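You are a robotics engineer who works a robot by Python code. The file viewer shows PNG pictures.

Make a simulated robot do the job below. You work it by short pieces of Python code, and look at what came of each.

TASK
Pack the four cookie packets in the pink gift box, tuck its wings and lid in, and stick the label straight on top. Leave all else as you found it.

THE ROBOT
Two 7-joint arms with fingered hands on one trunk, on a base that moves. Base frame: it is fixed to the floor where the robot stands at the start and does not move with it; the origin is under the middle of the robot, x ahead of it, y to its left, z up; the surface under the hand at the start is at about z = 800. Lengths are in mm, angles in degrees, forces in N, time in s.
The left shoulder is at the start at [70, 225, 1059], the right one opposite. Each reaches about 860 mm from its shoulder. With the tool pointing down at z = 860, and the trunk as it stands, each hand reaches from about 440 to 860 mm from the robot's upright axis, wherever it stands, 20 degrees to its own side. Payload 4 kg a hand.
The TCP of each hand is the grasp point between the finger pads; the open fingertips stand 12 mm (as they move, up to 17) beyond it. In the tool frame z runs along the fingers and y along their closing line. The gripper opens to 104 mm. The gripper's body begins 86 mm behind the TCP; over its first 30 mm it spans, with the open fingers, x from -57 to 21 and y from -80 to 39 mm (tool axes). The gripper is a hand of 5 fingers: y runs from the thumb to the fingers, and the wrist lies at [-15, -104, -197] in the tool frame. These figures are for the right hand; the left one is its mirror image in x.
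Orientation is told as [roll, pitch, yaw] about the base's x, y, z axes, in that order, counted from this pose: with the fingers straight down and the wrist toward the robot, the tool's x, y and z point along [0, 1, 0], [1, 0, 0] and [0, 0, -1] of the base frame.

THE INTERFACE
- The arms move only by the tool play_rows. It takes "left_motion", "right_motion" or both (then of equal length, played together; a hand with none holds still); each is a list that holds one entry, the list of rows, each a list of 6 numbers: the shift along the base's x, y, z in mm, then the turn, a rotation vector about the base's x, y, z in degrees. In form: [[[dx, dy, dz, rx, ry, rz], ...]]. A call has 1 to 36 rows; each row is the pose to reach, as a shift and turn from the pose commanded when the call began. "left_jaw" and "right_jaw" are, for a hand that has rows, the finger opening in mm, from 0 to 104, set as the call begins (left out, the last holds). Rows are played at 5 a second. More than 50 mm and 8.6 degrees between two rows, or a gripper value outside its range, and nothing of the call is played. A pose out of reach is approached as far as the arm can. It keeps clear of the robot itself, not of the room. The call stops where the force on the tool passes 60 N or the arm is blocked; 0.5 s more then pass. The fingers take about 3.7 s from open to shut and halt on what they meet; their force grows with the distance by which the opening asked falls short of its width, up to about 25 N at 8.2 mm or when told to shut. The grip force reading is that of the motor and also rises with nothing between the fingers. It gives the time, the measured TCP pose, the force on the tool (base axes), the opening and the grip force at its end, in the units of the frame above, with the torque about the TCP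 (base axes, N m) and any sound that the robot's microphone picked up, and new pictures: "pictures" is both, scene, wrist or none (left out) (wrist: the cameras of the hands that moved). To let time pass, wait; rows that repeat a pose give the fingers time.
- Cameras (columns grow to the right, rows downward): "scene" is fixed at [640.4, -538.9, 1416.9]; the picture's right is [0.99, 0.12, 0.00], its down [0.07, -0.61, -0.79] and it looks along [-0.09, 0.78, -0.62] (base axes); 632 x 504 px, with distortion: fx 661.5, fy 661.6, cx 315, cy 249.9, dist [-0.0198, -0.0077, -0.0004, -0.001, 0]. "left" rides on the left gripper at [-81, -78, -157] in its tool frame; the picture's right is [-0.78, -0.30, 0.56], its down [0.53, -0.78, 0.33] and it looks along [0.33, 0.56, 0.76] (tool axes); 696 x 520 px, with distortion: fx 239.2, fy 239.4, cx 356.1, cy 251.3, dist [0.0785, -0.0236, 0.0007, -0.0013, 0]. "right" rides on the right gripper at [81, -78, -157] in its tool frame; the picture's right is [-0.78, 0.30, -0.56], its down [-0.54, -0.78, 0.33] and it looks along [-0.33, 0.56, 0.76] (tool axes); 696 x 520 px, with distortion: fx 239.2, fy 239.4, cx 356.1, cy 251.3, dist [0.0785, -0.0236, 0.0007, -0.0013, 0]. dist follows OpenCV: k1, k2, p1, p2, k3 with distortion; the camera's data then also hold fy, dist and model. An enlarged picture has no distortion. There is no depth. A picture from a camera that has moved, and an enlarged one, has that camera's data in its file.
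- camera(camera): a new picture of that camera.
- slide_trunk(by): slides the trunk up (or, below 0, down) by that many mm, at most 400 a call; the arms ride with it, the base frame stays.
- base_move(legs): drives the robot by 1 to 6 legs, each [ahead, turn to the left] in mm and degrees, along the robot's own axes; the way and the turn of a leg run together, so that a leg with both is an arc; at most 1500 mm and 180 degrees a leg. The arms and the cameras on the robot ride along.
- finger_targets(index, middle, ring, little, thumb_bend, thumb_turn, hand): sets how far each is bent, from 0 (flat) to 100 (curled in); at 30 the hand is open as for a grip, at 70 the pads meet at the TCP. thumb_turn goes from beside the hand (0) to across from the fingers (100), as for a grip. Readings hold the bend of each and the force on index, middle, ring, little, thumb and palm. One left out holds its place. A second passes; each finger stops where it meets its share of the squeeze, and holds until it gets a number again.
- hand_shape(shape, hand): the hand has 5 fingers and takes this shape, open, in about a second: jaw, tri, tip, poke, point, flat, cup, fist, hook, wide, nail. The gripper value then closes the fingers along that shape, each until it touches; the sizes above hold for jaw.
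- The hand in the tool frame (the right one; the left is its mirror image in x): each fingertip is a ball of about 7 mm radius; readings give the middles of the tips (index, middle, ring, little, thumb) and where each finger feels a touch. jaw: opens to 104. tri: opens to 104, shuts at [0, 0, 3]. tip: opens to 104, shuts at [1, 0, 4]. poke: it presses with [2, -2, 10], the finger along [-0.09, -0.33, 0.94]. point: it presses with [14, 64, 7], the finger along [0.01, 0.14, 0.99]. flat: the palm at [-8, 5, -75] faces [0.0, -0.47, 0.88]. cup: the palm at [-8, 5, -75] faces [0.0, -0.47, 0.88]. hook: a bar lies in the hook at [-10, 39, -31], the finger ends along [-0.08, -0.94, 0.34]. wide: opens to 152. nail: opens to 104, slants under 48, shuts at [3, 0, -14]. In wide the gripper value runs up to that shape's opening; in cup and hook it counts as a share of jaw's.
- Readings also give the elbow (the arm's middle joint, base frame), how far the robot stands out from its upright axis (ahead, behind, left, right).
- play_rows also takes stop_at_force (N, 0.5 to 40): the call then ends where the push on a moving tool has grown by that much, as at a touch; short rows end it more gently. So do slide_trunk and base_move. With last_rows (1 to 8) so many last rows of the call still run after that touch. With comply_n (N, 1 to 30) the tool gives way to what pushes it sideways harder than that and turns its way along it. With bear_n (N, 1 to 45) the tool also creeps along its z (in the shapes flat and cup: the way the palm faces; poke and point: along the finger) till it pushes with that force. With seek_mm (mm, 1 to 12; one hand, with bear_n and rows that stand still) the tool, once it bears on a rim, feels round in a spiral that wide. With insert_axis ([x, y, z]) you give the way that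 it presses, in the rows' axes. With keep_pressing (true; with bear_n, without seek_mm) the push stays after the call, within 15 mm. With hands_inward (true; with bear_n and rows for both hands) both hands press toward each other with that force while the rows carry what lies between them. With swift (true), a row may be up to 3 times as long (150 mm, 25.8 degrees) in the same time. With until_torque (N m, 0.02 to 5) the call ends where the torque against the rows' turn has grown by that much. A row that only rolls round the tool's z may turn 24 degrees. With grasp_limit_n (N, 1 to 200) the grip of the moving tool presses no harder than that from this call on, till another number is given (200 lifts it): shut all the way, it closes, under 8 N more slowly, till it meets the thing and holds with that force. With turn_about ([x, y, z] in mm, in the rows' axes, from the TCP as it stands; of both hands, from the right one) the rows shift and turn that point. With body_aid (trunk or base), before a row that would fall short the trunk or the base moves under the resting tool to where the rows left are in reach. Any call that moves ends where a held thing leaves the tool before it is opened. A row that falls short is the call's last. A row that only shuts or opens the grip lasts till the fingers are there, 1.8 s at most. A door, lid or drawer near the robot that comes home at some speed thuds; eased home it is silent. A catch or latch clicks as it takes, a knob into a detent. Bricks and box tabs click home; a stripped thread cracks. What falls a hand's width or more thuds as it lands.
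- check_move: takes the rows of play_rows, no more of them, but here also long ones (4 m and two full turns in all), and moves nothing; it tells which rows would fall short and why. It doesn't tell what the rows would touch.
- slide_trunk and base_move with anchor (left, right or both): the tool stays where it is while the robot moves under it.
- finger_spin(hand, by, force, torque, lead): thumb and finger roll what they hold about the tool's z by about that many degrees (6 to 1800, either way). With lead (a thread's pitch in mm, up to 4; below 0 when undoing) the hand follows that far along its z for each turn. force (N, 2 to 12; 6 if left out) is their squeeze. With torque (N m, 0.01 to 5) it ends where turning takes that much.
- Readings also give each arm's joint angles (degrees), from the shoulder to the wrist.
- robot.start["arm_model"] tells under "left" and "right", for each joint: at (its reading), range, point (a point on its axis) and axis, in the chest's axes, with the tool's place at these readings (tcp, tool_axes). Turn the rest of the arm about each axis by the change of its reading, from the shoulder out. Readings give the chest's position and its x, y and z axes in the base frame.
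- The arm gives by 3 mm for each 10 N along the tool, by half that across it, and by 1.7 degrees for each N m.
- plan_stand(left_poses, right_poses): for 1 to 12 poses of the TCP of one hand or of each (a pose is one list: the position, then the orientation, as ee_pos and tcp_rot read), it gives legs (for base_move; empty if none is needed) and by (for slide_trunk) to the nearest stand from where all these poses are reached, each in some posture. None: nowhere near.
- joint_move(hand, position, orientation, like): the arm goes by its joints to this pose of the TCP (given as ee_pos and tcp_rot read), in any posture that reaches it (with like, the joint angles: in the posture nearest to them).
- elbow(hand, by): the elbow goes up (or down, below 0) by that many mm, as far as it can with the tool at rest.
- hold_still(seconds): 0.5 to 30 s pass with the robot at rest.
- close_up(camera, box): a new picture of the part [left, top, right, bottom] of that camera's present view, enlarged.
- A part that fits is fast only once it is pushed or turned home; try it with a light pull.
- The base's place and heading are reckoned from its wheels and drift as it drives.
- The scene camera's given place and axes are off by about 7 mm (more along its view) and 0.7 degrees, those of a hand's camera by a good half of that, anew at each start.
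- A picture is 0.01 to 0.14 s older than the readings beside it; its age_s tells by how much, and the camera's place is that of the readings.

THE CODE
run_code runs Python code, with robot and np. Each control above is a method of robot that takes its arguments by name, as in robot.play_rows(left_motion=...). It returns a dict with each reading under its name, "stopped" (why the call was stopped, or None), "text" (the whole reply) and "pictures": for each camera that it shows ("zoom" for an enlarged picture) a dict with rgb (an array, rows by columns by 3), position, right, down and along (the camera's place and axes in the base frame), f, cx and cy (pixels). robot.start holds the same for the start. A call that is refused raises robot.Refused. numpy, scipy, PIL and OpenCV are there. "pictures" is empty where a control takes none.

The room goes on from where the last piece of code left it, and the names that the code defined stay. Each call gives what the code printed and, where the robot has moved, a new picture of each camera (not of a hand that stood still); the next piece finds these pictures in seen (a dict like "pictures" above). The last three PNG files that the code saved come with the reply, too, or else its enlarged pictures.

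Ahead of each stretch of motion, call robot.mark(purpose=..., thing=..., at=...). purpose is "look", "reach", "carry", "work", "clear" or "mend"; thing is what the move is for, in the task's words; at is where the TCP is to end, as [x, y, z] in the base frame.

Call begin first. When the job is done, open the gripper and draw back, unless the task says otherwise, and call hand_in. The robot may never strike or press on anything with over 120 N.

Request:
begin()

```text
The code runs in /workdir/runs/start0.
t: 0.0
left_ee_pos: [485.5, 222.2, 914.1]
left_tcp_rot: [0.0, 0.0, 0.0]
left_wrist_force: [0.0, -0.3, -0.2]
left_moment: [0.0, -0.01, 0.01]
left_gripper_width: 103.6
left_grip_force: 0.1
left_shape: jaw
left_bend: [30.0, 30.0, 30.0, 30.0, 30.0, 97.0]
left_finger forces: [0.0, 0.0, 0.1, 0.1, 0.0, 0.1]
left_fingertips: [[-6.9, 57.8, 3.2], [11.4, 59.4, 4.1], [28.3, 59.9, -0.4], [42.9, 57.5, -19.3], [0.0, -59.3, 1.9]]
left_joint angles: [45.0, 36.9, -21.3, 128.3, 41.9, -115.0, 41.5]
left_elbow: [271.5, 418.1, 881.0]
right_ee_pos: [568.5, -222.6, 926.5]
right_tcp_rot: [0.0, -0.1, 0.0]
right_wrist_force: [-0.2, -0.6, -0.2]
right_moment: [-0.01, 0.0, 0.0]
right_gripper_width: 103.5
right_grip_force: 0.1
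right_shape: jaw
right_bend: [30.0, 30.0, 30.0, 30.0, 30.0, 97.0]
right_finger forces: [0.0, 0.0, 0.0, 0.0, 0.0, 0.1]
right_fingertips: [[5.5, 57.9, 3.1], [-10.6, 59.2, 4.5], [-28.1, 58.8, -0.6], [-42.8, 56.4, -18.4], [1.0, -59.5, 1.9]]
right_joint angles: [51.2, 27.2, -20.6, 110.1, 32.5, -111.5, 28.9]
right_elbow: [314.0, -369.9, 884.7]
trunk travel left (down, up): [-554.0, 386.0]
robot x, y, heading: [-2.4, 1.2, -0.0]
stands out: [645.0, 270.0, 494.0, 444.0]
chest position: [0.5, 0.2, 1059.0]
chest axes: [[1.0, 0.0, -0.0002], [0.0, 1.0, 0.0], [0.0002, 0.0, 1.0]]
at 0 s; pictures: scene, right, left
```

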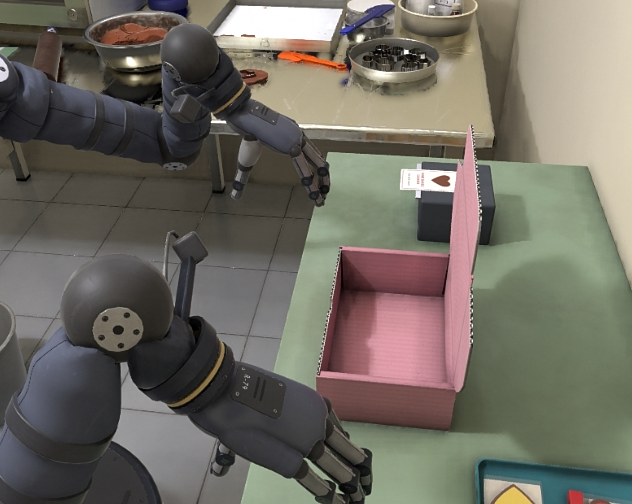

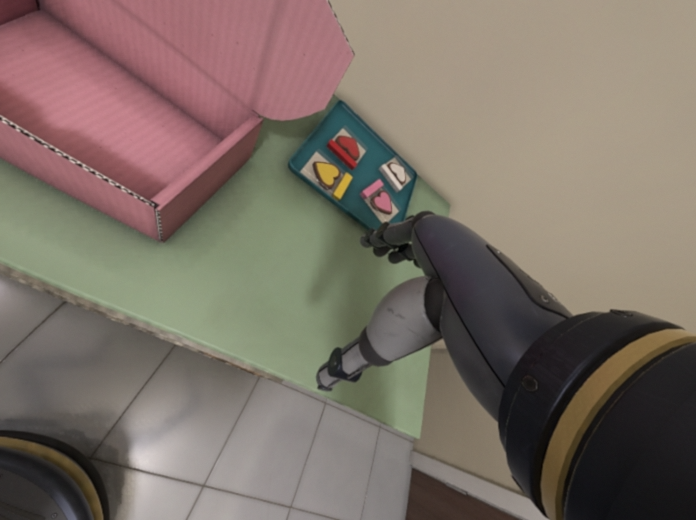

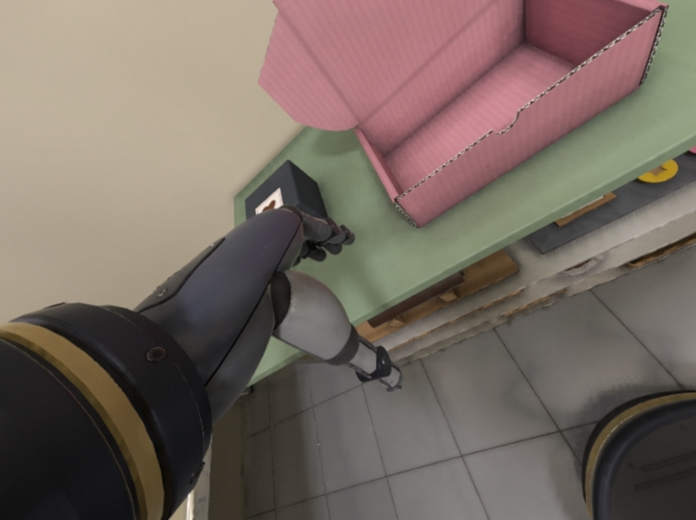

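```python
from PIL import Image
import cv2, json
print(robot.start.keys())
for k,v in robot.start['pictures'].items():
    print(k,{a:(b if a!='rgb' else b.shape) for a,b in v.items()})
print(robot.start['arm_model'])
z1=robot.close_up(camera='scene',box=[290,110,530,440])
print(z1['text'])
z2=robot.close_up(camera='scene',box=[385,145,505,255])
```

```text
dict_keys(['stopped', 'text', 't', 'left_ee_pos', 'left_tcp_rot', 'left_wrist_force', 'left_moment', 'left_gripper_width', 'left_grip_force', 'left_shape', 'left_bend', 'left_finger forces', 'left_fingertips', 'left_joint angles', 'left_elbow', 'right_ee_pos', 'right_tcp_rot', 'right_wrist_force', 'right_moment', 'right_gripper_width', 'right_grip_force', 'right_shape', 'right_bend', 'right_finger forces', 'right_fingertips', 'right_joint angles', 'right_elbow', 'trunk travel left (down, up)', 'robot x, y, heading', 'stands out', 'chest position', 'chest axes', 'pictures', 'arm_model'])
scene {'position': array([ 640.4, -538.9, 1416.9]), 'right': array([0.9929, 0.1191, 0.    ]), 'down': array([ 0.0734, -0.6122, -0.7873]), 'along': array([-0.0938,  0.7817, -0.6166]), 'f': 661.5, 'cx': 315.0, 'cy': 249.9, 'fy': 661.6, 'dist': array([-0.0198, -0.0077, -0.0004, -0.001 ,  0.    ]), 'model': 'radial', 'age_s': 0.097, 'rgb': (504, 632, 3)}
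right {'position': array([ 490.9, -138.4, 1082.2]), 'right': array([ 0.2961, -0.7761,  0.5567]), 'down': array([-0.7768, -0.5348, -0.3324]), 'along': array([ 0.5557, -0.3341, -0.7613]), 'f': 239.2, 'cx': 356.1, 'cy': 251.3, 'fy': 239.4, 'dist': array([ 0.0785, -0.0236,  0.0007, -0.0013,  0.    ]), 'model': 'radial', 'age_s': 0.091, 'rgb': (520, 696, 3)}
left {'position': array([ 407.5,  141.7, 1070. ]), 'right': array([-0.2962, -0.7759, -0.557 ]), 'down': array([-0.7768,  0.535 , -0.3322]), 'along': array([ 0.5557,  0.3344, -0.7612]), 'f': 239.2, 'cx': 356.1, 'cy': 251.3, 'fy': 239.4, 'dist': array([ 0.0785, -0.0236,  0.0007, -0.0013,  0.    ]), 'model': 'radial', 'age_s': 0.09, 'rgb': (520, 696, 3)}
{'left': {'at': [45.03, 36.93, -21.28, 128.3, 41.91, -115.04, 41.48], 'range': [[-66.0, 170.0], [-23.0, 147.0], [-147.0, 147.0], [2.0, 144.0], [-164.0, 164.0], [-115.0, 115.0], [-172.0, 172.0]], 'point': [[69.8, 155.0, 0.1], [69.8, 225.0, 0.1], [125.8, 284.5, -55.8], [272.7, 417.5, -176.2], [320.2, 363.8, -104.7], [380.7, 237.3, 52.6], [413.8, 237.3, 8.7]], 'axis': [[0.0, -1.0, 0.0], [0.7066, 0.0, 0.7076], [-0.5656, -0.6009, 0.5648], [0.1397, -0.7448, -0.6525], [-0.2872, 0.6001, -0.7466], [-0.5289, -0.7492, -0.3987], [-0.6019, 0.0, 0.7985]], 'slides': [False, False, False, False, False, False, False], 'tcp': [485.2, 222.3, -144.6], 'tool_axes': [[0.0, 1.0, 0.0], [1.0, 0.0, 0.0002], [0.0002, 0.0, -1.0]]}, 'right': {'at': [51.2, 27.16, -20.58, 110.09, 32.53, -111.47, 28.92], 'range': [[-66.0, 170.0], [-23.0, 147.0], [-147.0, 147.0], [2.0, 144.0], [-164.0, 164.0], [-115.0, 115.0], [-172.0, 172.0]], 'point': [[69.8, -155.0, 0.1], [69.8, -225.0, 0.1], [138.5, -270.2, -55.1], [312.9, -369.4, -171.3], [373.5, -331.1, -99.8], [464.1, -236.1, 65.1], [497.2, -236.1, 21.2]], 'axis': [[0.0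, -1.0, 0.0], [-0.6264, 0.0, -0.7795], [0.6936, -0.4564, -0.5574], [-0.1128, -0.833, 0.5417], [0.4299, 0.4506, 0.7824], [0.3866, -0.875, 0.2914], [0.602, 0.0, -0.7985]], 'slides': [False, False, False, False, False, False, False], 'tcp': [568.6, -221.2, -132.1], 'tool_axes': [[-0.0005, 1.0, -0.0004], [1.0, 0.0005, 0.0002], [0.0002, -0.0004, -1.0]]}}
1.52 times; it has an f, cx and cy of its own
at 0 s; pictures: 002_zoom.png, 003_zoom.png
```

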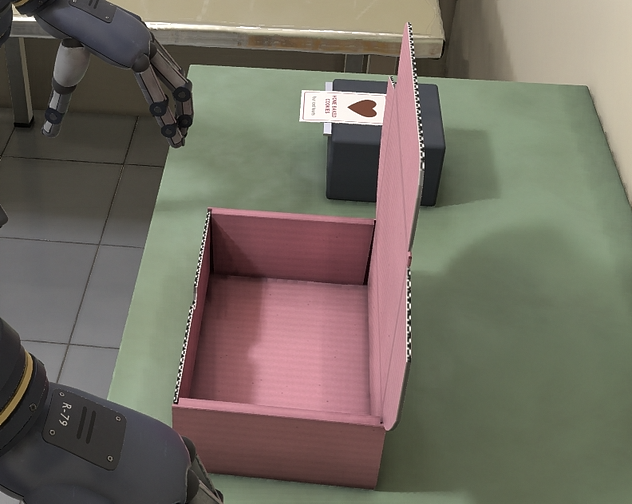

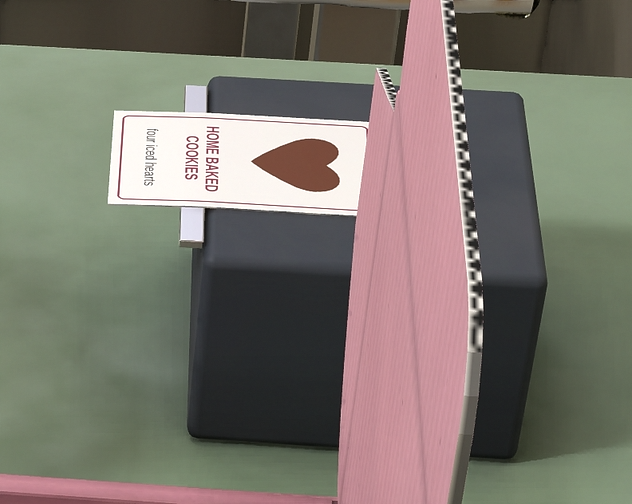

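```python
z3=robot.close_up(camera='right',box=[270,85,430,245])
z4=robot.close_up(camera='right',box=[0,0,380,280])
z5=robot.close_up(camera='left',box=[230,0,696,300])
```

```text
at 0 s; pictures: 004_zoom.png, 005_zoom.png, 006_zoom.png
```

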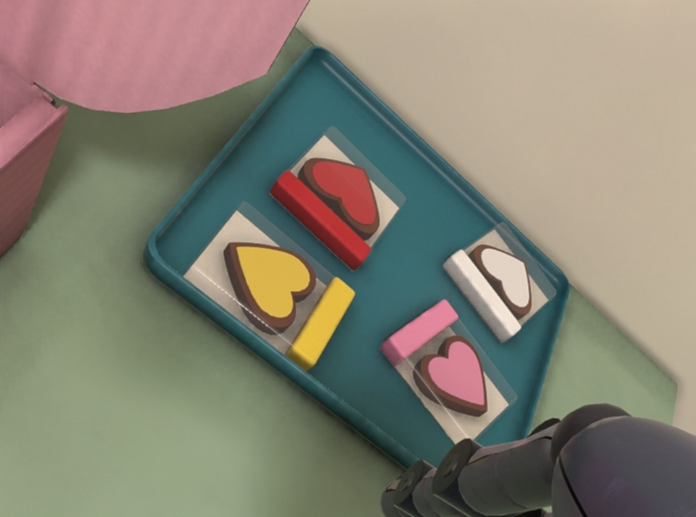

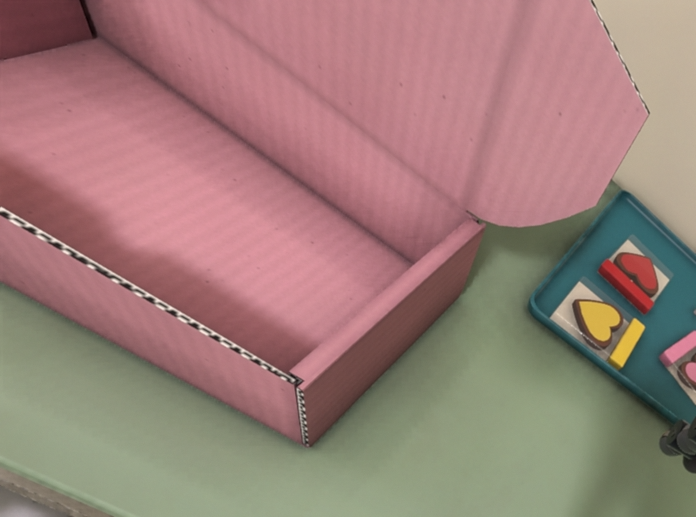

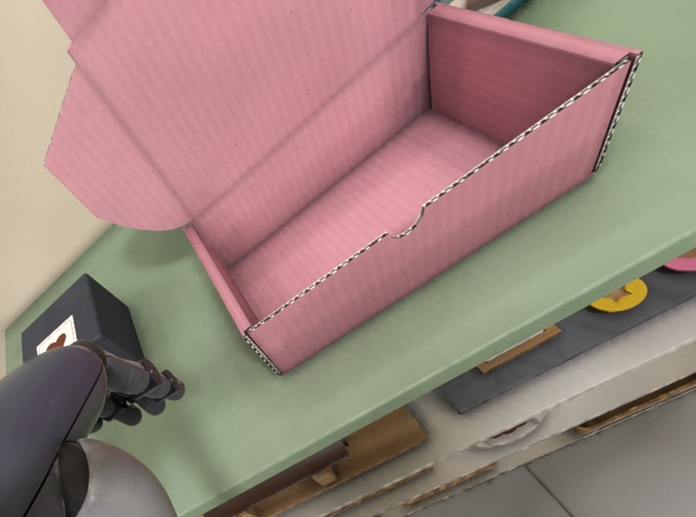

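```python
from scipy.spatial.transform import Rotation as Rot
S0=robot.start['pictures']
def ray(p,u,v):
    fy=p.get('fy',p['f'])
    if 'dist' in p and p['dist'] is not None:
        K=np.array([[p['f'],0,p['cx']],[0,fy,p['cy']],[0,0,1]])
        x,y=cv2.undistortPointsIter(np.array([[[u,v]]],float),K,np.array(p['dist'],float),None,None,(3,100,1e-9))[0,0]
    else:
        x=(u-p['cx'])/p['f'];y=(v-p['cy'])/fy
    d=np.array(p['along'])+x*np.array(p['right'])+y*np.array(p['down'])
    return np.array(p['position'],float),d/np.linalg.norm(d)
def onz(p,u,v,z):
    o,d=ray(p,u,v);return o+d*(z-o[2])/d[2]
def tri(*obs):
    A=np.zeros((3,3));b=np.zeros(3);rs=[]
    for p,u,v in obs:
        o,d=ray(p,u,v);M=np.eye(3)-np.outer(d,d);A+=M;b+=M@o;rs.append((o,M))
    X=np.linalg.solve(A,b)
    return X.round(1),[round(float(np.linalg.norm(M@(X-o))),1) for o,M in rs]
def proj(p,X):
    X=np.atleast_2d(np.array(X,float))-np.array(p['position'])
    c=np.stack([X@np.array(p['right']),X@np.array(p['down']),X@np.array(p['along'])],1)
    K=np.array([[p['f'],0,p['cx']],[0,p.get('fy',p['f']),p['cy']],[0,0,1]])
    d=np.array(p['dist'],float) if p.get('dist') is not None else np.zeros(5)
    return cv2.projectPoints(c,np.zeros(3),np.zeros(3),K,d)[0][:,0]
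def Z(r): return r['pictures']['zoom']
def zoom(cam,box): return Z(robot.close_up(camera=cam,box=box))
print({k:v for k,v in Z(z1).items() if k!='rgb'})
za=zoom('scene',[305,340,485,445])
zb=zoom('scene',[320,215,490,320])
zc=zoom('left',[240,0,400,140])
```

```text
{'position': array([ 640.4, -538.9, 1416.9]), 'right': array([0.9929, 0.1191, 0.    ]), 'down': array([ 0.0734, -0.6122, -0.7873]), 'along': array([-0.0938,  0.7817, -0.6166]), 'f': 1006.4, 'cx': 170.5, 'cy': 213.5, 'age_s': 0.097}
at 0 s; pictures: 007_zoom.png, 008_zoom.png, 009_zoom.png
```

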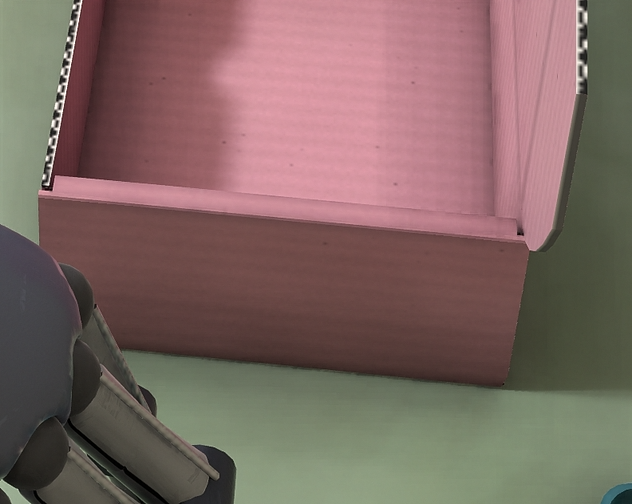

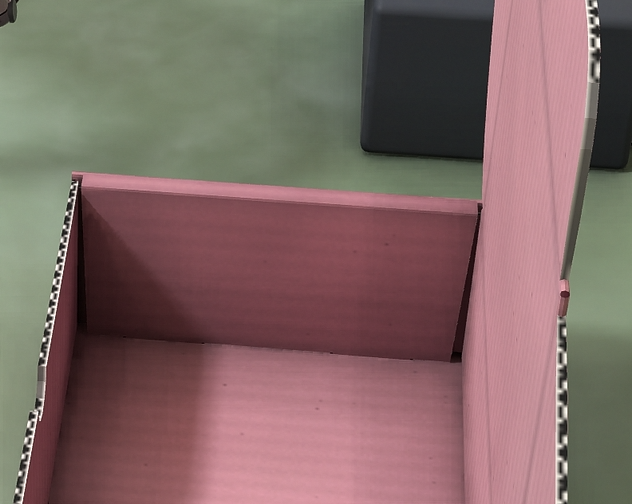

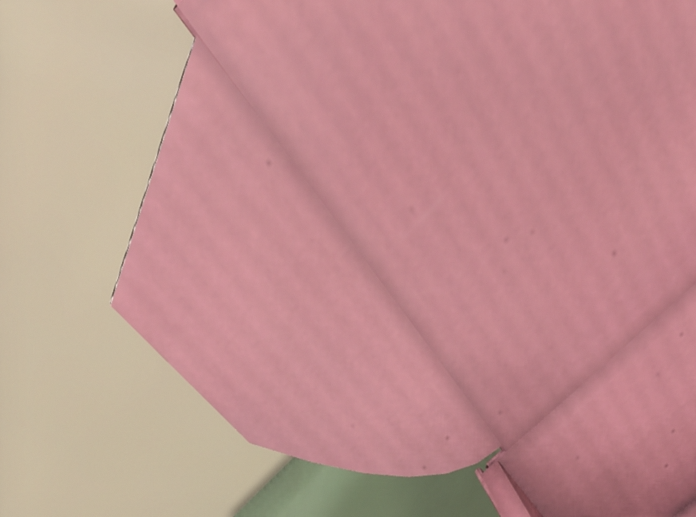

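```python
Z1,Z2,Z3,Z4,Z5=map(Z,(z1,z2,z3,z4,z5))
print('FR top',tri((za,38,194),(Z4,302,388),(Z5,642,52)))
print('FR bot',tri((Z4,309,446),(Z5,597,172)),onz(Z4,309,446,800),onz(Z5,597,172,800))
print('BR top',tri((za,528,242),(Z4,486,224)))
print('BR bot',onz(za,505,385,800))
print('FL top',tri((zb,73,173),(Z5,244,336)))
print('FL bot',onz(Z5,279,375,800))
print('BL top',tri((zb,482,202),(Z5,184,228),(zc,476,472)))
print('inner BL bottom',tri((zb,462,362),(Z4,96,38)))
print('left wing tip', tri((Z1,389,78),(zc,112,302)), tri((Z2,378,68),(zc,112,302)))
print('right wing tip', tri((Z1,409,361),(Z4,649,113)),tri((za,581,94),(Z4,649,113)))
zd=zoom('scene',[430,115,510,215])
ze=zoom('scene',[430,200,510,310])
zf=zoom('scene',[430,290,510,400])
```

```text
FR top (array([579.7, -66.7, 867. ]), [5.7, 3.8, 2.0])
FR bot (array([578.2, -68.1, 794.9]), [0.6, 0.6]) [576.05525818 -69.53213378 800.        ] [575.69762097 -64.15660418 800.        ]
BR top (array([732.2, -67.5, 865.8]), [4.2, 4.2])
BR bot [735.42120502 -65.65845661 800.        ]
FL top (array([587.1, 170.5, 863.9]), [3.0, 3.0])
FL bot [579.82835388 168.0885513  800.        ]
BL top (array([735.8, 167.6, 866.7]), [2.4, 1.6, 1.1])
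inner BL bottom (array([739.3, 172.5, 781.6]), [4.8, 4.8])
left wing tip (array([735.5, 217.3, 983.2]), [0.2, 0.2]) (array([735.6, 217.7, 983.9]), [0.6, 0.6])
right wing tip (array([ 729.2, -116.9,  982.9]), [3.7, 3.7]) (array([ 728.9, -117.2,  982.6]), [3.2, 3.2])
at 0 s; pictures: 010_zoom.png, 011_zoom.png, 012_zoom.png
```

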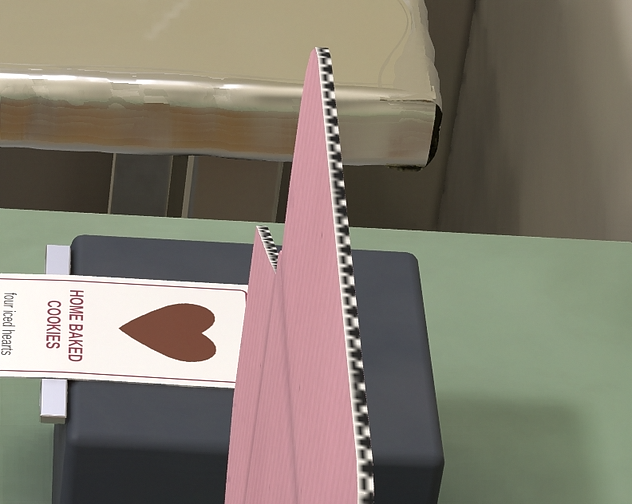

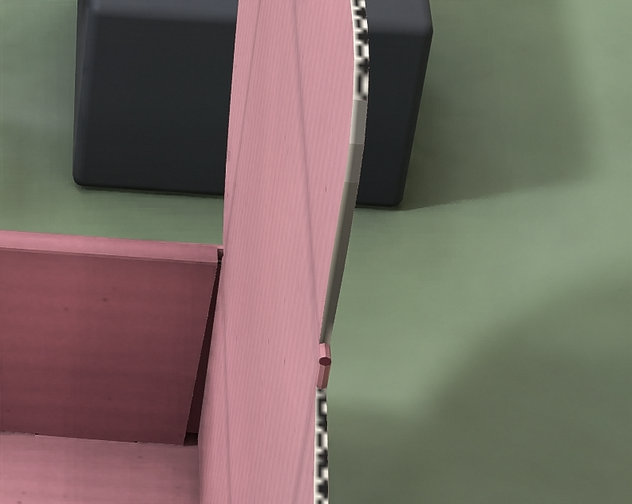

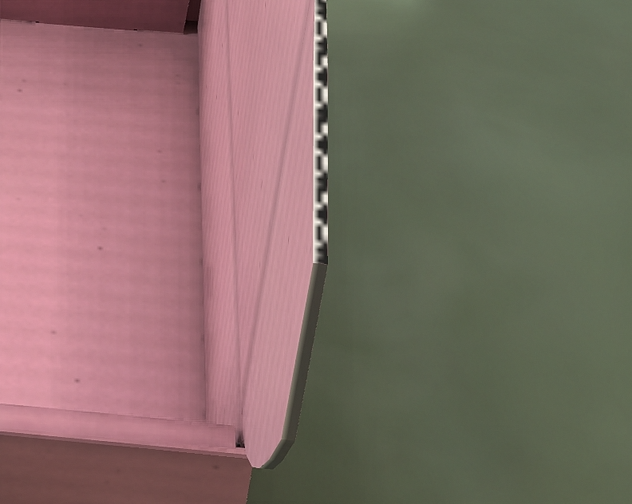

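```python
np.set_printoptions(precision=1,suppress=True)
def onp(p,u,v,n,c):
    o,d=ray(p,u,v);n=np.array(n,float);return o+d*(c-n@o)/(n@d)
onx=lambda p,u,v,x: onp(p,u,v,[1,0,0],x)
ony=lambda p,u,v,y: onp(p,u,v,[0,1,0],y)
print('left wing')
for uv in [(195,39),(175,7),(112,302),(250,443),(350,472),(410,477),(455,472),(500,448),(503,450)]:
    print(uv,onx(zc,*uv,734))
print('left flap',onx(S0['left'],273,2,734),onx(Z5,42,0,734),onx(Z5,70,40,734))
print('right wing')
for uv in [(649,113),(597,206),(540,226),(500,226),(470,212),(520,0),(592,0),(215,20)]:
    print(uv,onx(Z4,*uv,731))
print('flap top', ony(zd,322,47,140),onx(zd,318,47,734),onx(ze,360,98,732),onx(ze,322,345,732),onx(ze,320,388,732))
print('packets')
pk={'yellow':[(185,273),(243,211),(352,293),(300,368)],'red':[(271,193),(322,135),(398,205),(355,268)],'pink':[(385,357),(447,306),(510,402),(458,445)],'white':[(445,268),(495,228),(552,298),(508,341)]}
for k,v in pk.items():
    P=np.array([onz(Z3,*uv,805) for uv in v]);print(k,P.round(0).tolist(),P.mean(0),np.linalg.norm(P-np.roll(P,1,0),axis=1))
print('tray',[onz(Z3,*uv,815) for uv in [(143,255),(316,44),(570,283)]])
print('dispenser bottom',onz(Z2,190,438,800),onz(Z2,518,460,800))
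zg=zoom('scene',[470,440,632,504])
zh=zoom('left',[230,150,340,240])
```

```text
left wing
(195, 39) [ 734.   155.9 1005.7]
(175, 7) [ 734.   155.2 1012.5]
(112, 302) [734.  217.  983.8]
(250, 443) [734.  218.  929.8]
(350, 472) [734.  200.6 899.2]
(410, 477) [734.  186.3 882.6]
(455, 472) [734.  173.2 872.2]
(500, 448) [734.  155.9 867.2]
(503, 450) [734.  155.5 865.8]
left flap [ 734.   155.7 1012.2] [ 734.   149.9 1035.6] [ 734.   150.3 1015. ]
right wing
(649, 113) [ 731.  -119.1  979.1]
(597, 206) [ 731.  -120.4  924.6]
(540, 226) [731.  -98.6 888.5]
(500, 226) [731.  -78.  868.6]
(470, 212) [731.  -59.2 862.2]
(520, 0) [731.  -52.7 973.6]
(592, 0) [731.  -78.7 993.9]
(215, 20) [731.   84.8 856.7]
flap top [ 733.7  140.  1074.8] [ 734.   148.7 1070.3] [ 732.   -29.6 1062.7] [ 732.   -39.4 1006. ] [ 732.   -46.3 1000. ]
packets
yellow [[757.0, -131.0, 805.0], [813.0, -136.0, 805.0], [817.0, -202.0, 805.0], [753.0, -196.0, 805.0]] [ 784.9 -166.4  805. ] [65.7 56.9 66.6 64.9]
red [[837.0, -142.0, 805.0], [904.0, -147.0, 805.0], [902.0, -203.0, 805.0], [834.0, -198.0, 805.0]] [ 869.3 -172.5  805. ] [55.9 66.8 56.1 68. ]
pink [[795.0, -233.0, 805.0], [860.0, -255.0, 805.0], [830.0, -313.0, 805.0], [777.0, -290.0, 805.0]] [ 815.5 -272.7  805. ] [59.5 68.8 65.5 58.6]
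white [[886.0, -245.0, 805.0], [953.0, -266.0, 805.0], [938.0, -322.0, 805.0], [872.0, -300.0, 805.0]] [ 912.1 -283.3  805. ] [56.7 70.2 57.9 68.8]
tray [array([ 740.7, -113.7,  815. ]), array([ 950.7, -117.1,  815. ]), array([ 948.2, -325.7,  815. ])]
dispenser bottom [701.  285.3 800. ] [809.6 286.1 800. ]
at 0 s; pictures: 013_zoom.png, 014_zoom.png
```

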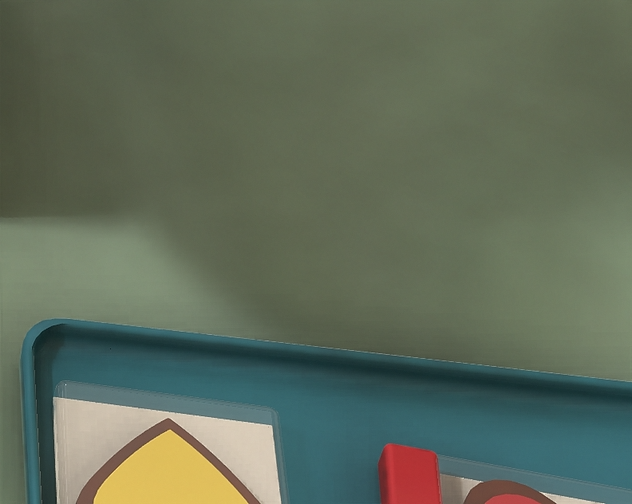

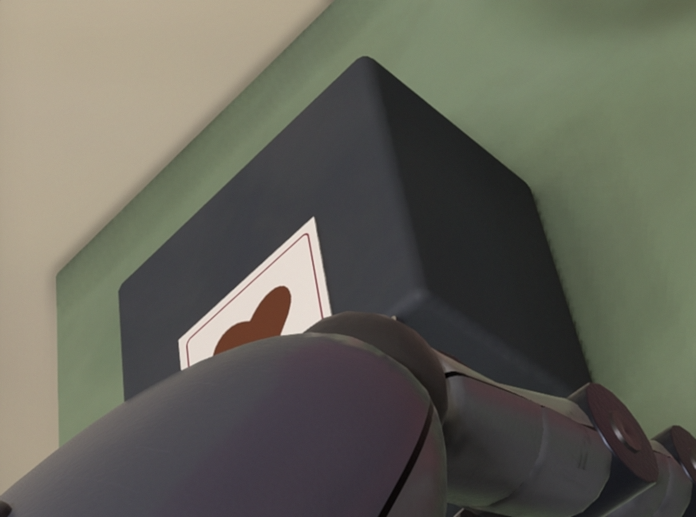

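```python
from scipy.optimize import least_squares
AM=robot.start['arm_model']
R0=np.array([[0,1,0],[1,0,0],[0,0,-1]],float).T
def RT(rpy): return Rot.from_euler('xyz',rpy,degrees=True).as_matrix()@R0
def RPY(R): return Rot.from_matrix(R@R0.T).as_euler('xyz',degrees=True)
def rx(a): return Rot.from_euler('x',a,degrees=True).as_matrix()
def ry(a): return Rot.from_euler('y',a,degrees=True).as_matrix()
def rz(a): return Rot.from_euler('z',a,degrees=True).as_matrix()
def fk(h,q,chest):
    m=AM[h];R=np.eye(3);t=np.zeros(3);pts=[]
    for i in range(7):
        a=np.array(m['axis'][i]);a=a/np.linalg.norm(a);p=np.array(m['point'][i])
        pts.append(R@p+t+chest)
        Ri=Rot.from_rotvec(a*np.radians(q[i]-m['at'][i])).as_matrix()
        t=t+R@(p-Ri@p);R=R@Ri
    return R@np.array(m['tcp'])+t+chest,R@np.array(m['tool_axes']).T,np.array(pts)
def ik(h,P,R,chest,q0=None):
    m=AM[h];lo,hi=np.array(m['range']).T
    q0=np.clip(np.array(m['at'] if q0 is None else q0,float),lo+.5,hi-.5)
    def f(q):
        p,r,_=fk(h,q,chest)
        return np.r_[p-P,200*Rot.from_matrix(r@R.T).as_rotvec(),0.01*(q-q0)]
    s=least_squares(f,q0,bounds=(lo,hi))
    return s.x,np.linalg.norm(s.fun[:6]),fk(h,s.x,chest)[2][3]
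print('disp top',ony(Z2,197,262,285.5),ony(Z2,546,282,286))
print('label corner',tri((zd,253,285),(zh,178,341)))
print('disp corner',tri((Z2,546,282),(zh,366,57)),tri((Z2,520,93),(zh,119,289)))
for uv in [(114,110),(107,204),(356,215),(368,121),(186,85),(180,241),(205,241)]: print(uv,onz(Z2,*uv,874))
print(onz(zd,253,285,874))
print('table',onz(Z1,190,65,800),onz(Z1,588,85,800),onz(Z1,112,372,800),onz(Z3,678,385,800),onz(S0['right'],420,437,800))
print('tray scene',onz(zg,23,345,815),onz(zg,50,319,815),onz(zg,600,378,815),onz(zg,54,397,804),onz(zg,272,425,804),onz(zg,62,380,817),onz(zg,275,408,817),onz(zg,388,444,817))
print(tri((zg,54,397),(Z3,185,273)),tri((zg,272,425),(Z3,238,211)),tri((zg,275,408),(Z3,245,201)),tri((zg,170,430),(Z3,236,247)))
tests={'white':([912,-283,812],rz(-18)@R0),'pink':([815,-273,812],rz(69)@R0),'yellow':([785,-166,812],rz(87)@R0),'red':([869,-172,812],rz(-4)@R0),
'b1':([620,5,812],rz(90)@R0),'b2':([680,93,812],rz(90)@R0),'b3':([620,93,900],rz(90)@R0),'b4':([655,50,900],R0)}
for bx,dz in [(140,0),(140,80),(160,120)]:
    print(bx,dz)
    for k,(P,R) in tests.items():
        q,e,el=ik('right',np.array(P),R,np.array([bx,0,1059+dz]));print('  ',k,q,round(e,1),el)
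print(robot.plan_stand(right_poses=[list(P)+list(RPY(R)) for P,R in tests.values()])['text'])
```

```text
disp top [696.5 285.5 870.8] [807.  286.  871.6]
label corner (array([757.7, 384.6, 866.8]), [1.0, 1.0])
disp corner (array([808. , 292.5, 864.9]), [2.0, 2.0]) (array([810.7, 413.8, 864.5]), [1.2, 1.2])
(114, 110) [668.1 371.6 874. ]
(107, 204) [666.8 311.5 874. ]
(356, 215) [748.  314.6 874. ]
(368, 121) [754.8 374.7 874. ]
(186, 85) [692.8 391.5 874. ]
(180, 241) [690.7 292.2 874. ]
(205, 241) [698.8 293.2 874. ]
[756.5 374.4 874. ]
table [535.1 538.9 800. ] [1009.4  548.   800. ] [523.8  26.2 800. ] [ 972.2 -451.6  800. ] [ 508.2 -442.5  800. ]
tray scene [ 759.5 -118.1  815. ] [ 767.4 -109.   815. ] [ 912.5 -110.   815. ] [ 768.8 -125.8  804. ] [ 826.4 -127.5  804. ] [ 768.6 -129.2  817. ] [ 823.9 -131.   817. ] [ 851.7 -138.3  817. ]
(array([ 766.6, -127.7,  799.8]), [4.7, 4.7]) (array([ 823.9, -130.3,  799.5]), [5.6, 5.6]) (array([ 823.1, -130.5,  807.9]), [5.5, 5.5]) (array([ 794.8, -139.2,  806.4]), [5.3, 5.3])
140 0
   white [ 65.2  15.8 -29.3  47.7  17.4 -72.9  28.1] 0.0 [ 507.8 -305.7  940.7]
   pink [ 62.2  21.1 -13.   47.   58.  -95.2 -67.1] 0.0 [ 492.8 -339.5  932. ]
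   yellow [  60.2   13.4  -17.6   54.    60.7 -101.2  -70. ] 0.0 [ 499.2 -295.5  915.6]
   red [ 57.9  12.8 -31.4  66.2  19.4 -80.2  26.1] 0.0 [ 493.4 -288.   901.2]
   b1 [ 42.9   9.5 -32.6  99.1  62.4 -99.2 -34.8] 0.0 [ 445.  -268.8  830.9]
   b2 [ 52.4  -4.4 -35.2  75.   55.6 -92.7 -40.8] 0.0 [ 479.7 -188.3  871.6]
   b3 [  55.7   -4.1  -34.9   91.    60.  -103.   -25. ] 0.0 [ 490.4 -189.8  887.8]
   b4 [  64.     2.   -55.8  102.9   25.7 -115.    63.8] 0.0 [ 511.7 -220.2  924.4]
140 80
   white [ 60.6  14.2 -30.3  41.1  15.9 -62.5  29.3] 0.0 [ 499.2 -296.5  996.1]
   pink [ 57.8  19.5 -12.6  40.2  56.9 -87.5 -74.5] 0.0 [ 484.8 -330.8  989. ]
   yellow [ 55.3  12.4 -18.1  48.2  58.9 -93.8 -77.4] 0.0 [ 486.7 -289.6  970.4]
   red [ 52.1  12.1 -32.6  61.4  17.1 -70.2  26.9] 0.0 [ 476.5 -283.5  952.6]
   b1 [ 36.   11.6 -36.   95.   59.1 -90.2 -42.1] 0.0 [ 414.4 -279.7  885.2]
   b2 [ 46.1  -3.5 -37.5  70.6  53.4 -84.8 -47.4] 0.0 [ 457.7 -192.5  922.8]
   b3 [ 47.5  -0.8 -39.2  90.9  56.7 -95.2 -30.4] 0.0 [ 463.6 -207.6  927.9]
   b4 [  46.    -1.4  -50.8  102.8    6.5 -109.5   52.7] 0.0 [ 455.8 -201.4  919.4]
160 120
   white [ 54.3  15.7 -30.1  46.5  14.6 -61.2  31.6] 0.0 [ 500.  -304.9 1006. ]
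   pink [ 51.   20.5 -12.4  45.4  58.3 -85.3 -74.7] 0.0 [ 483.5 -336.5  998.7]
   yellow [ 49.1  13.6 -18.7  52.7  59.6 -91.2 -77.7] 0.0 [ 485.9 -296.4  982.6]
   red [ 46.5  13.2 -33.2  64.7  15.4 -67.7  28.8] 0.0 [ 476.2 -290.   968.4]
   b1 [ 31.2  13.7 -38.6  96.3  57.6 -85.2 -43.4] 0.0 [ 411.1 -290.9  910.5]
   b2 [ 41.3  -1.8 -40.   72.7  52.6 -81.  -47.8] 0.0 [ 458.7 -201.6  941.7]
   b3 [ 42.4   1.7 -42.4  94.2  55.1 -91.3 -30.5] 0.0 [ 463.4 -221.1  945.1]
   b4 [  40.3    0.4  -53.8  105.2    3.  -106.8   54.6] 0.0 [ 452.3 -210.9  934.9]
legs: [[0.0, -18.4], [237.2, 0.0], [0.0, 18.4]]
by: 0.0
at 0 s; pictures: scene
```

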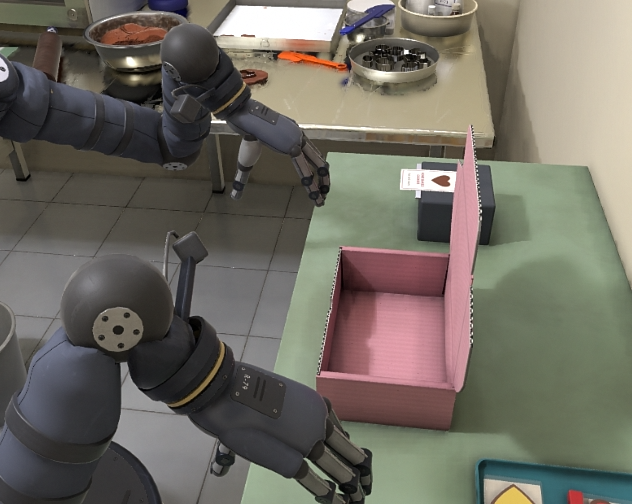

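```python
c0=zoom('scene',[215,130,345,220]); c1=zoom('right',[300,200,460,400]); c2=zoom('left',[280,200,430,400])
def show(r,hands=('left','right'),extra=()):
    print('t',r['t'],'stopped',r['stopped'])
    for h in hands:
        for k in ('ee_pos','tcp_rot','wrist_force','gripper_width','finger forces','bend','fingertips','joint angles','elbow')+tuple(extra):
            if h+'_'+k in r: print(' ',h,k,np.array(r[h+'_'+k]).tolist())
    for l in r['text'].split('\n'):
        if not l.startswith(('left_','right_','t:','trunk travel','stands out','chest axes')) or 'touch' in l: print('  |',l)
robot.mark(purpose='reach',thing='cookie packets',at=[724,-222,1026])
r=robot.slide_trunk(by=100)
r=robot.base_move(legs=[[155,0]])
show(r)
```

```text
t 3.8 stopped None
  left ee_pos [639.1, 222.5, 1013.4]
  left tcp_rot [0.0, 0.0, -0.1]
  left wrist_force [-0.6, 0.7, -0.2]
  left gripper_width 103.6
  left finger forces [0.1, 0.1, 0.0, 0.1, 0.1, 0.0]
  left bend [30.0, 30.0, 30.0, 30.0, 30.0, 97.0]
  left fingertips [[-6.9, 57.8, 3.2], [11.4, 59.4, 4.1], [28.3, 59.9, -0.4], [42.9, 57.5, -19.3], [0.0, -59.3, 1.9]]
  left joint angles [45.1, 37.0, -21.4, 128.3, 42.0, -115.0, 41.6]
  left elbow [430.9, 418.8, 982.4]
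  right ee_pos [722.8, -222.1, 1026.3]
  right tcp_rot [0.0, -0.1, 0.0]
  right wrist_force [0.2, 0.3, -0.2]
  right gripper_width 103.5
  right finger forces [0.0, 0.1, 0.0, 0.0, 0.0, 0.0]
  right bend [30.0, 30.0, 30.0, 30.0, 30.0, 97.0]
  right fingertips [[5.5, 57.9, 3.1], [-10.6, 59.2, 4.5], [-28.1, 58.8, -0.6], [-42.8, 56.4, -18.4], [1.0, -59.5, 1.9]]
  right joint angles [51.2, 27.2, -20.6, 110.1, 32.6, -111.4, 28.9]
  right elbow [464.3, -372.6, 987.3]
  | robot x, y, heading: [156.4, -0.7, -0.4]
  | chest position: [154.4, 0.0, 1157.9]
at 4 s; pictures: scene, right, left, 017_zoom.png, 018_zoom.png, 019_zoom.png
```

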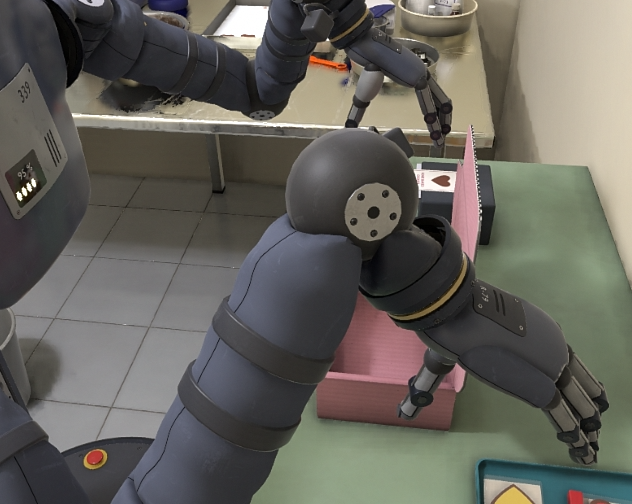

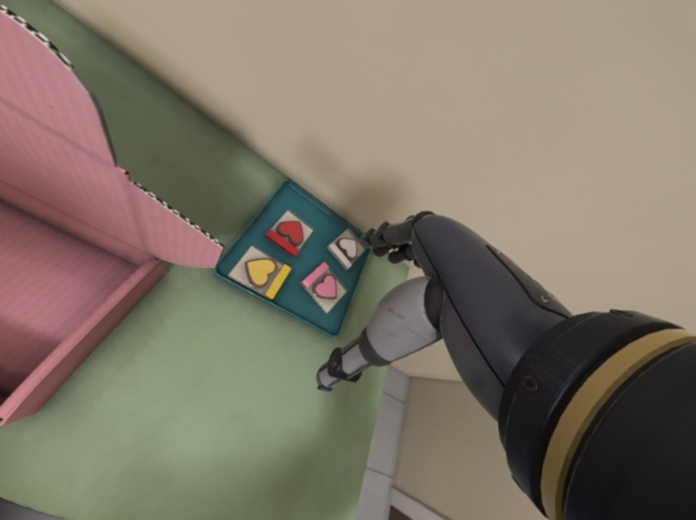

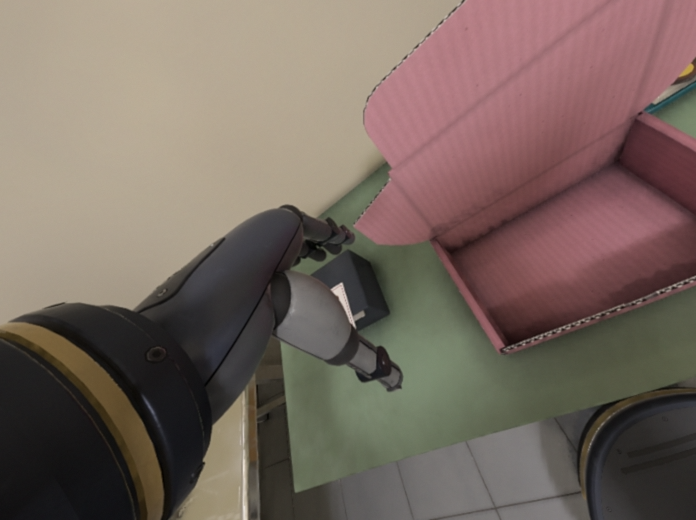

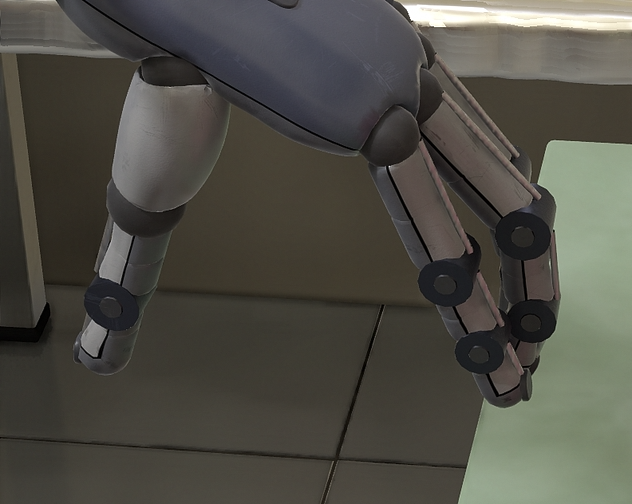

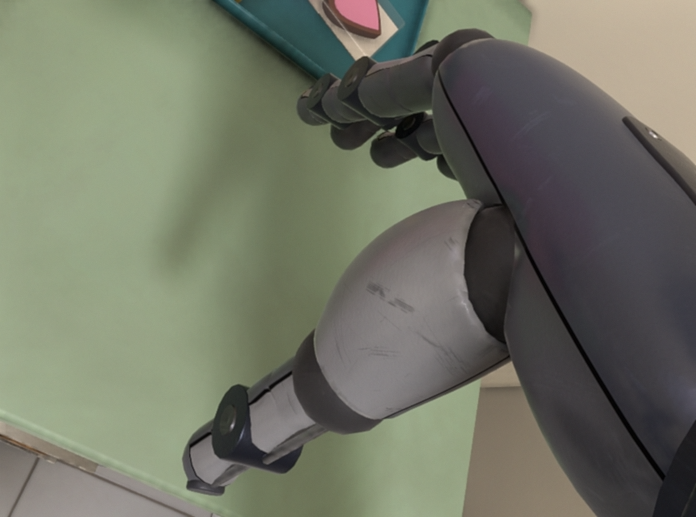

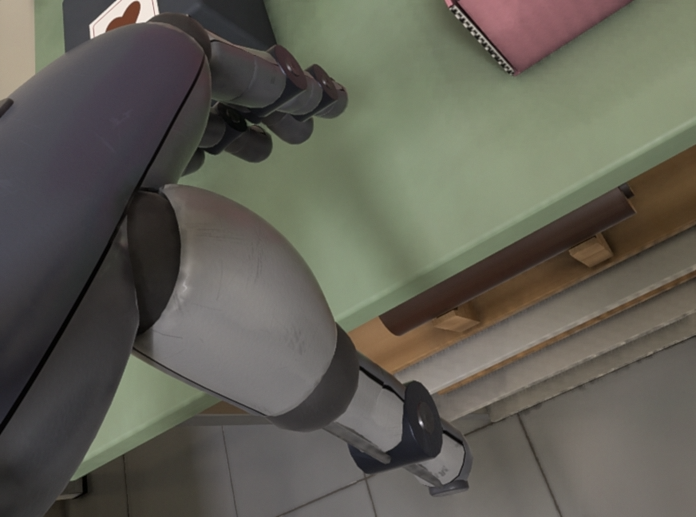

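```python
S1=dict(seen); r1=r
d1=zoom('right',[210,190,380,340]); d2=zoom('scene',[380,340,632,504]); d3=zoom('scene',[335,60,465,165])
def tips(r,h):
    R=RT(r[h+'_tcp_rot']);return np.array(r[h+'_ee_pos'])+np.array(r[h+'_fingertips'])@R.T
print(proj(c0,tips(robot.start,'left')));print(proj(c1,tips(robot.start,'right')));print(proj(c2,tips(robot.start,'left')))
print(proj(d2,tips(r1,'right')));print(proj(d3,tips(r1,'left')))
```

```text
[[462.6 367.2]
 [476.  335.2]
 [484.7 290.7]
 [482.5 208.3]
 [ 62.5 323.4]]
[[322.6 105.3]
 [354.8 128.4]
 [398.8 150.3]
 [462.7 161.9]
 [214.6 466.5]]
[[325.6  97. ]
 [287.3 122.7]
 [244.9 142.4]
 [179.1 152.5]
 [430.4 459.9]]
[[443.  284.5]
 [456.  333.5]
 [469.9 375. ]
 [486.7 381.5]
 [ 42.  256.3]]
[[460.5 389.4]
 [465.1 359.8]
 [467.7 315.6]
 [465.5 227.4]
 [ 21.8 347.1]]
at 4 s; pictures: 023_zoom.png, 024_zoom.png, 025_zoom.png
```

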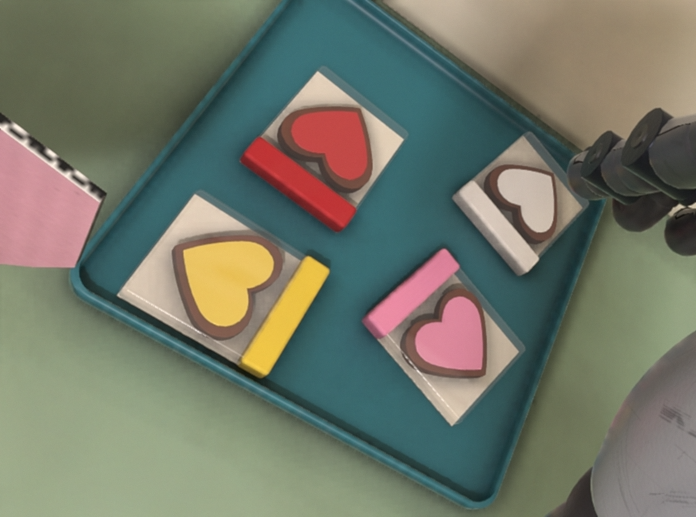

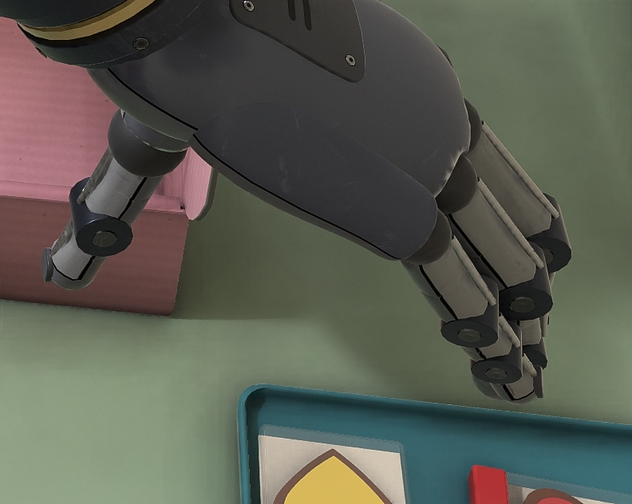

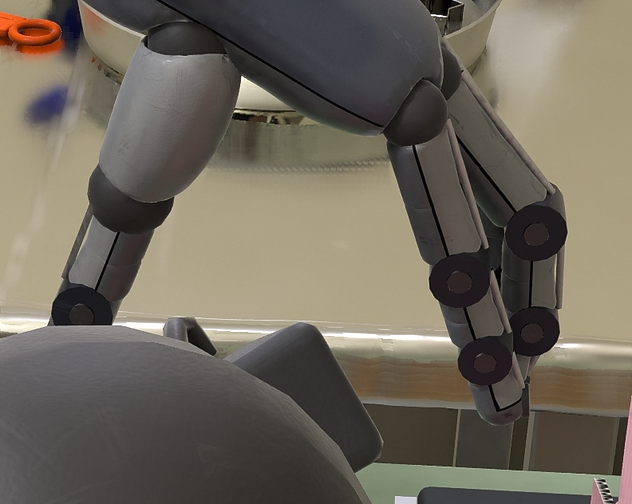

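```python
d4=zoom('right',[0,130,260,440]); d5=zoom('left',[340,130,560,370]); d6=zoom('left',[520,0,696,200])
```

```text
at 4 s; pictures: 026_zoom.png, 027_zoom.png, 028_zoom.png
```

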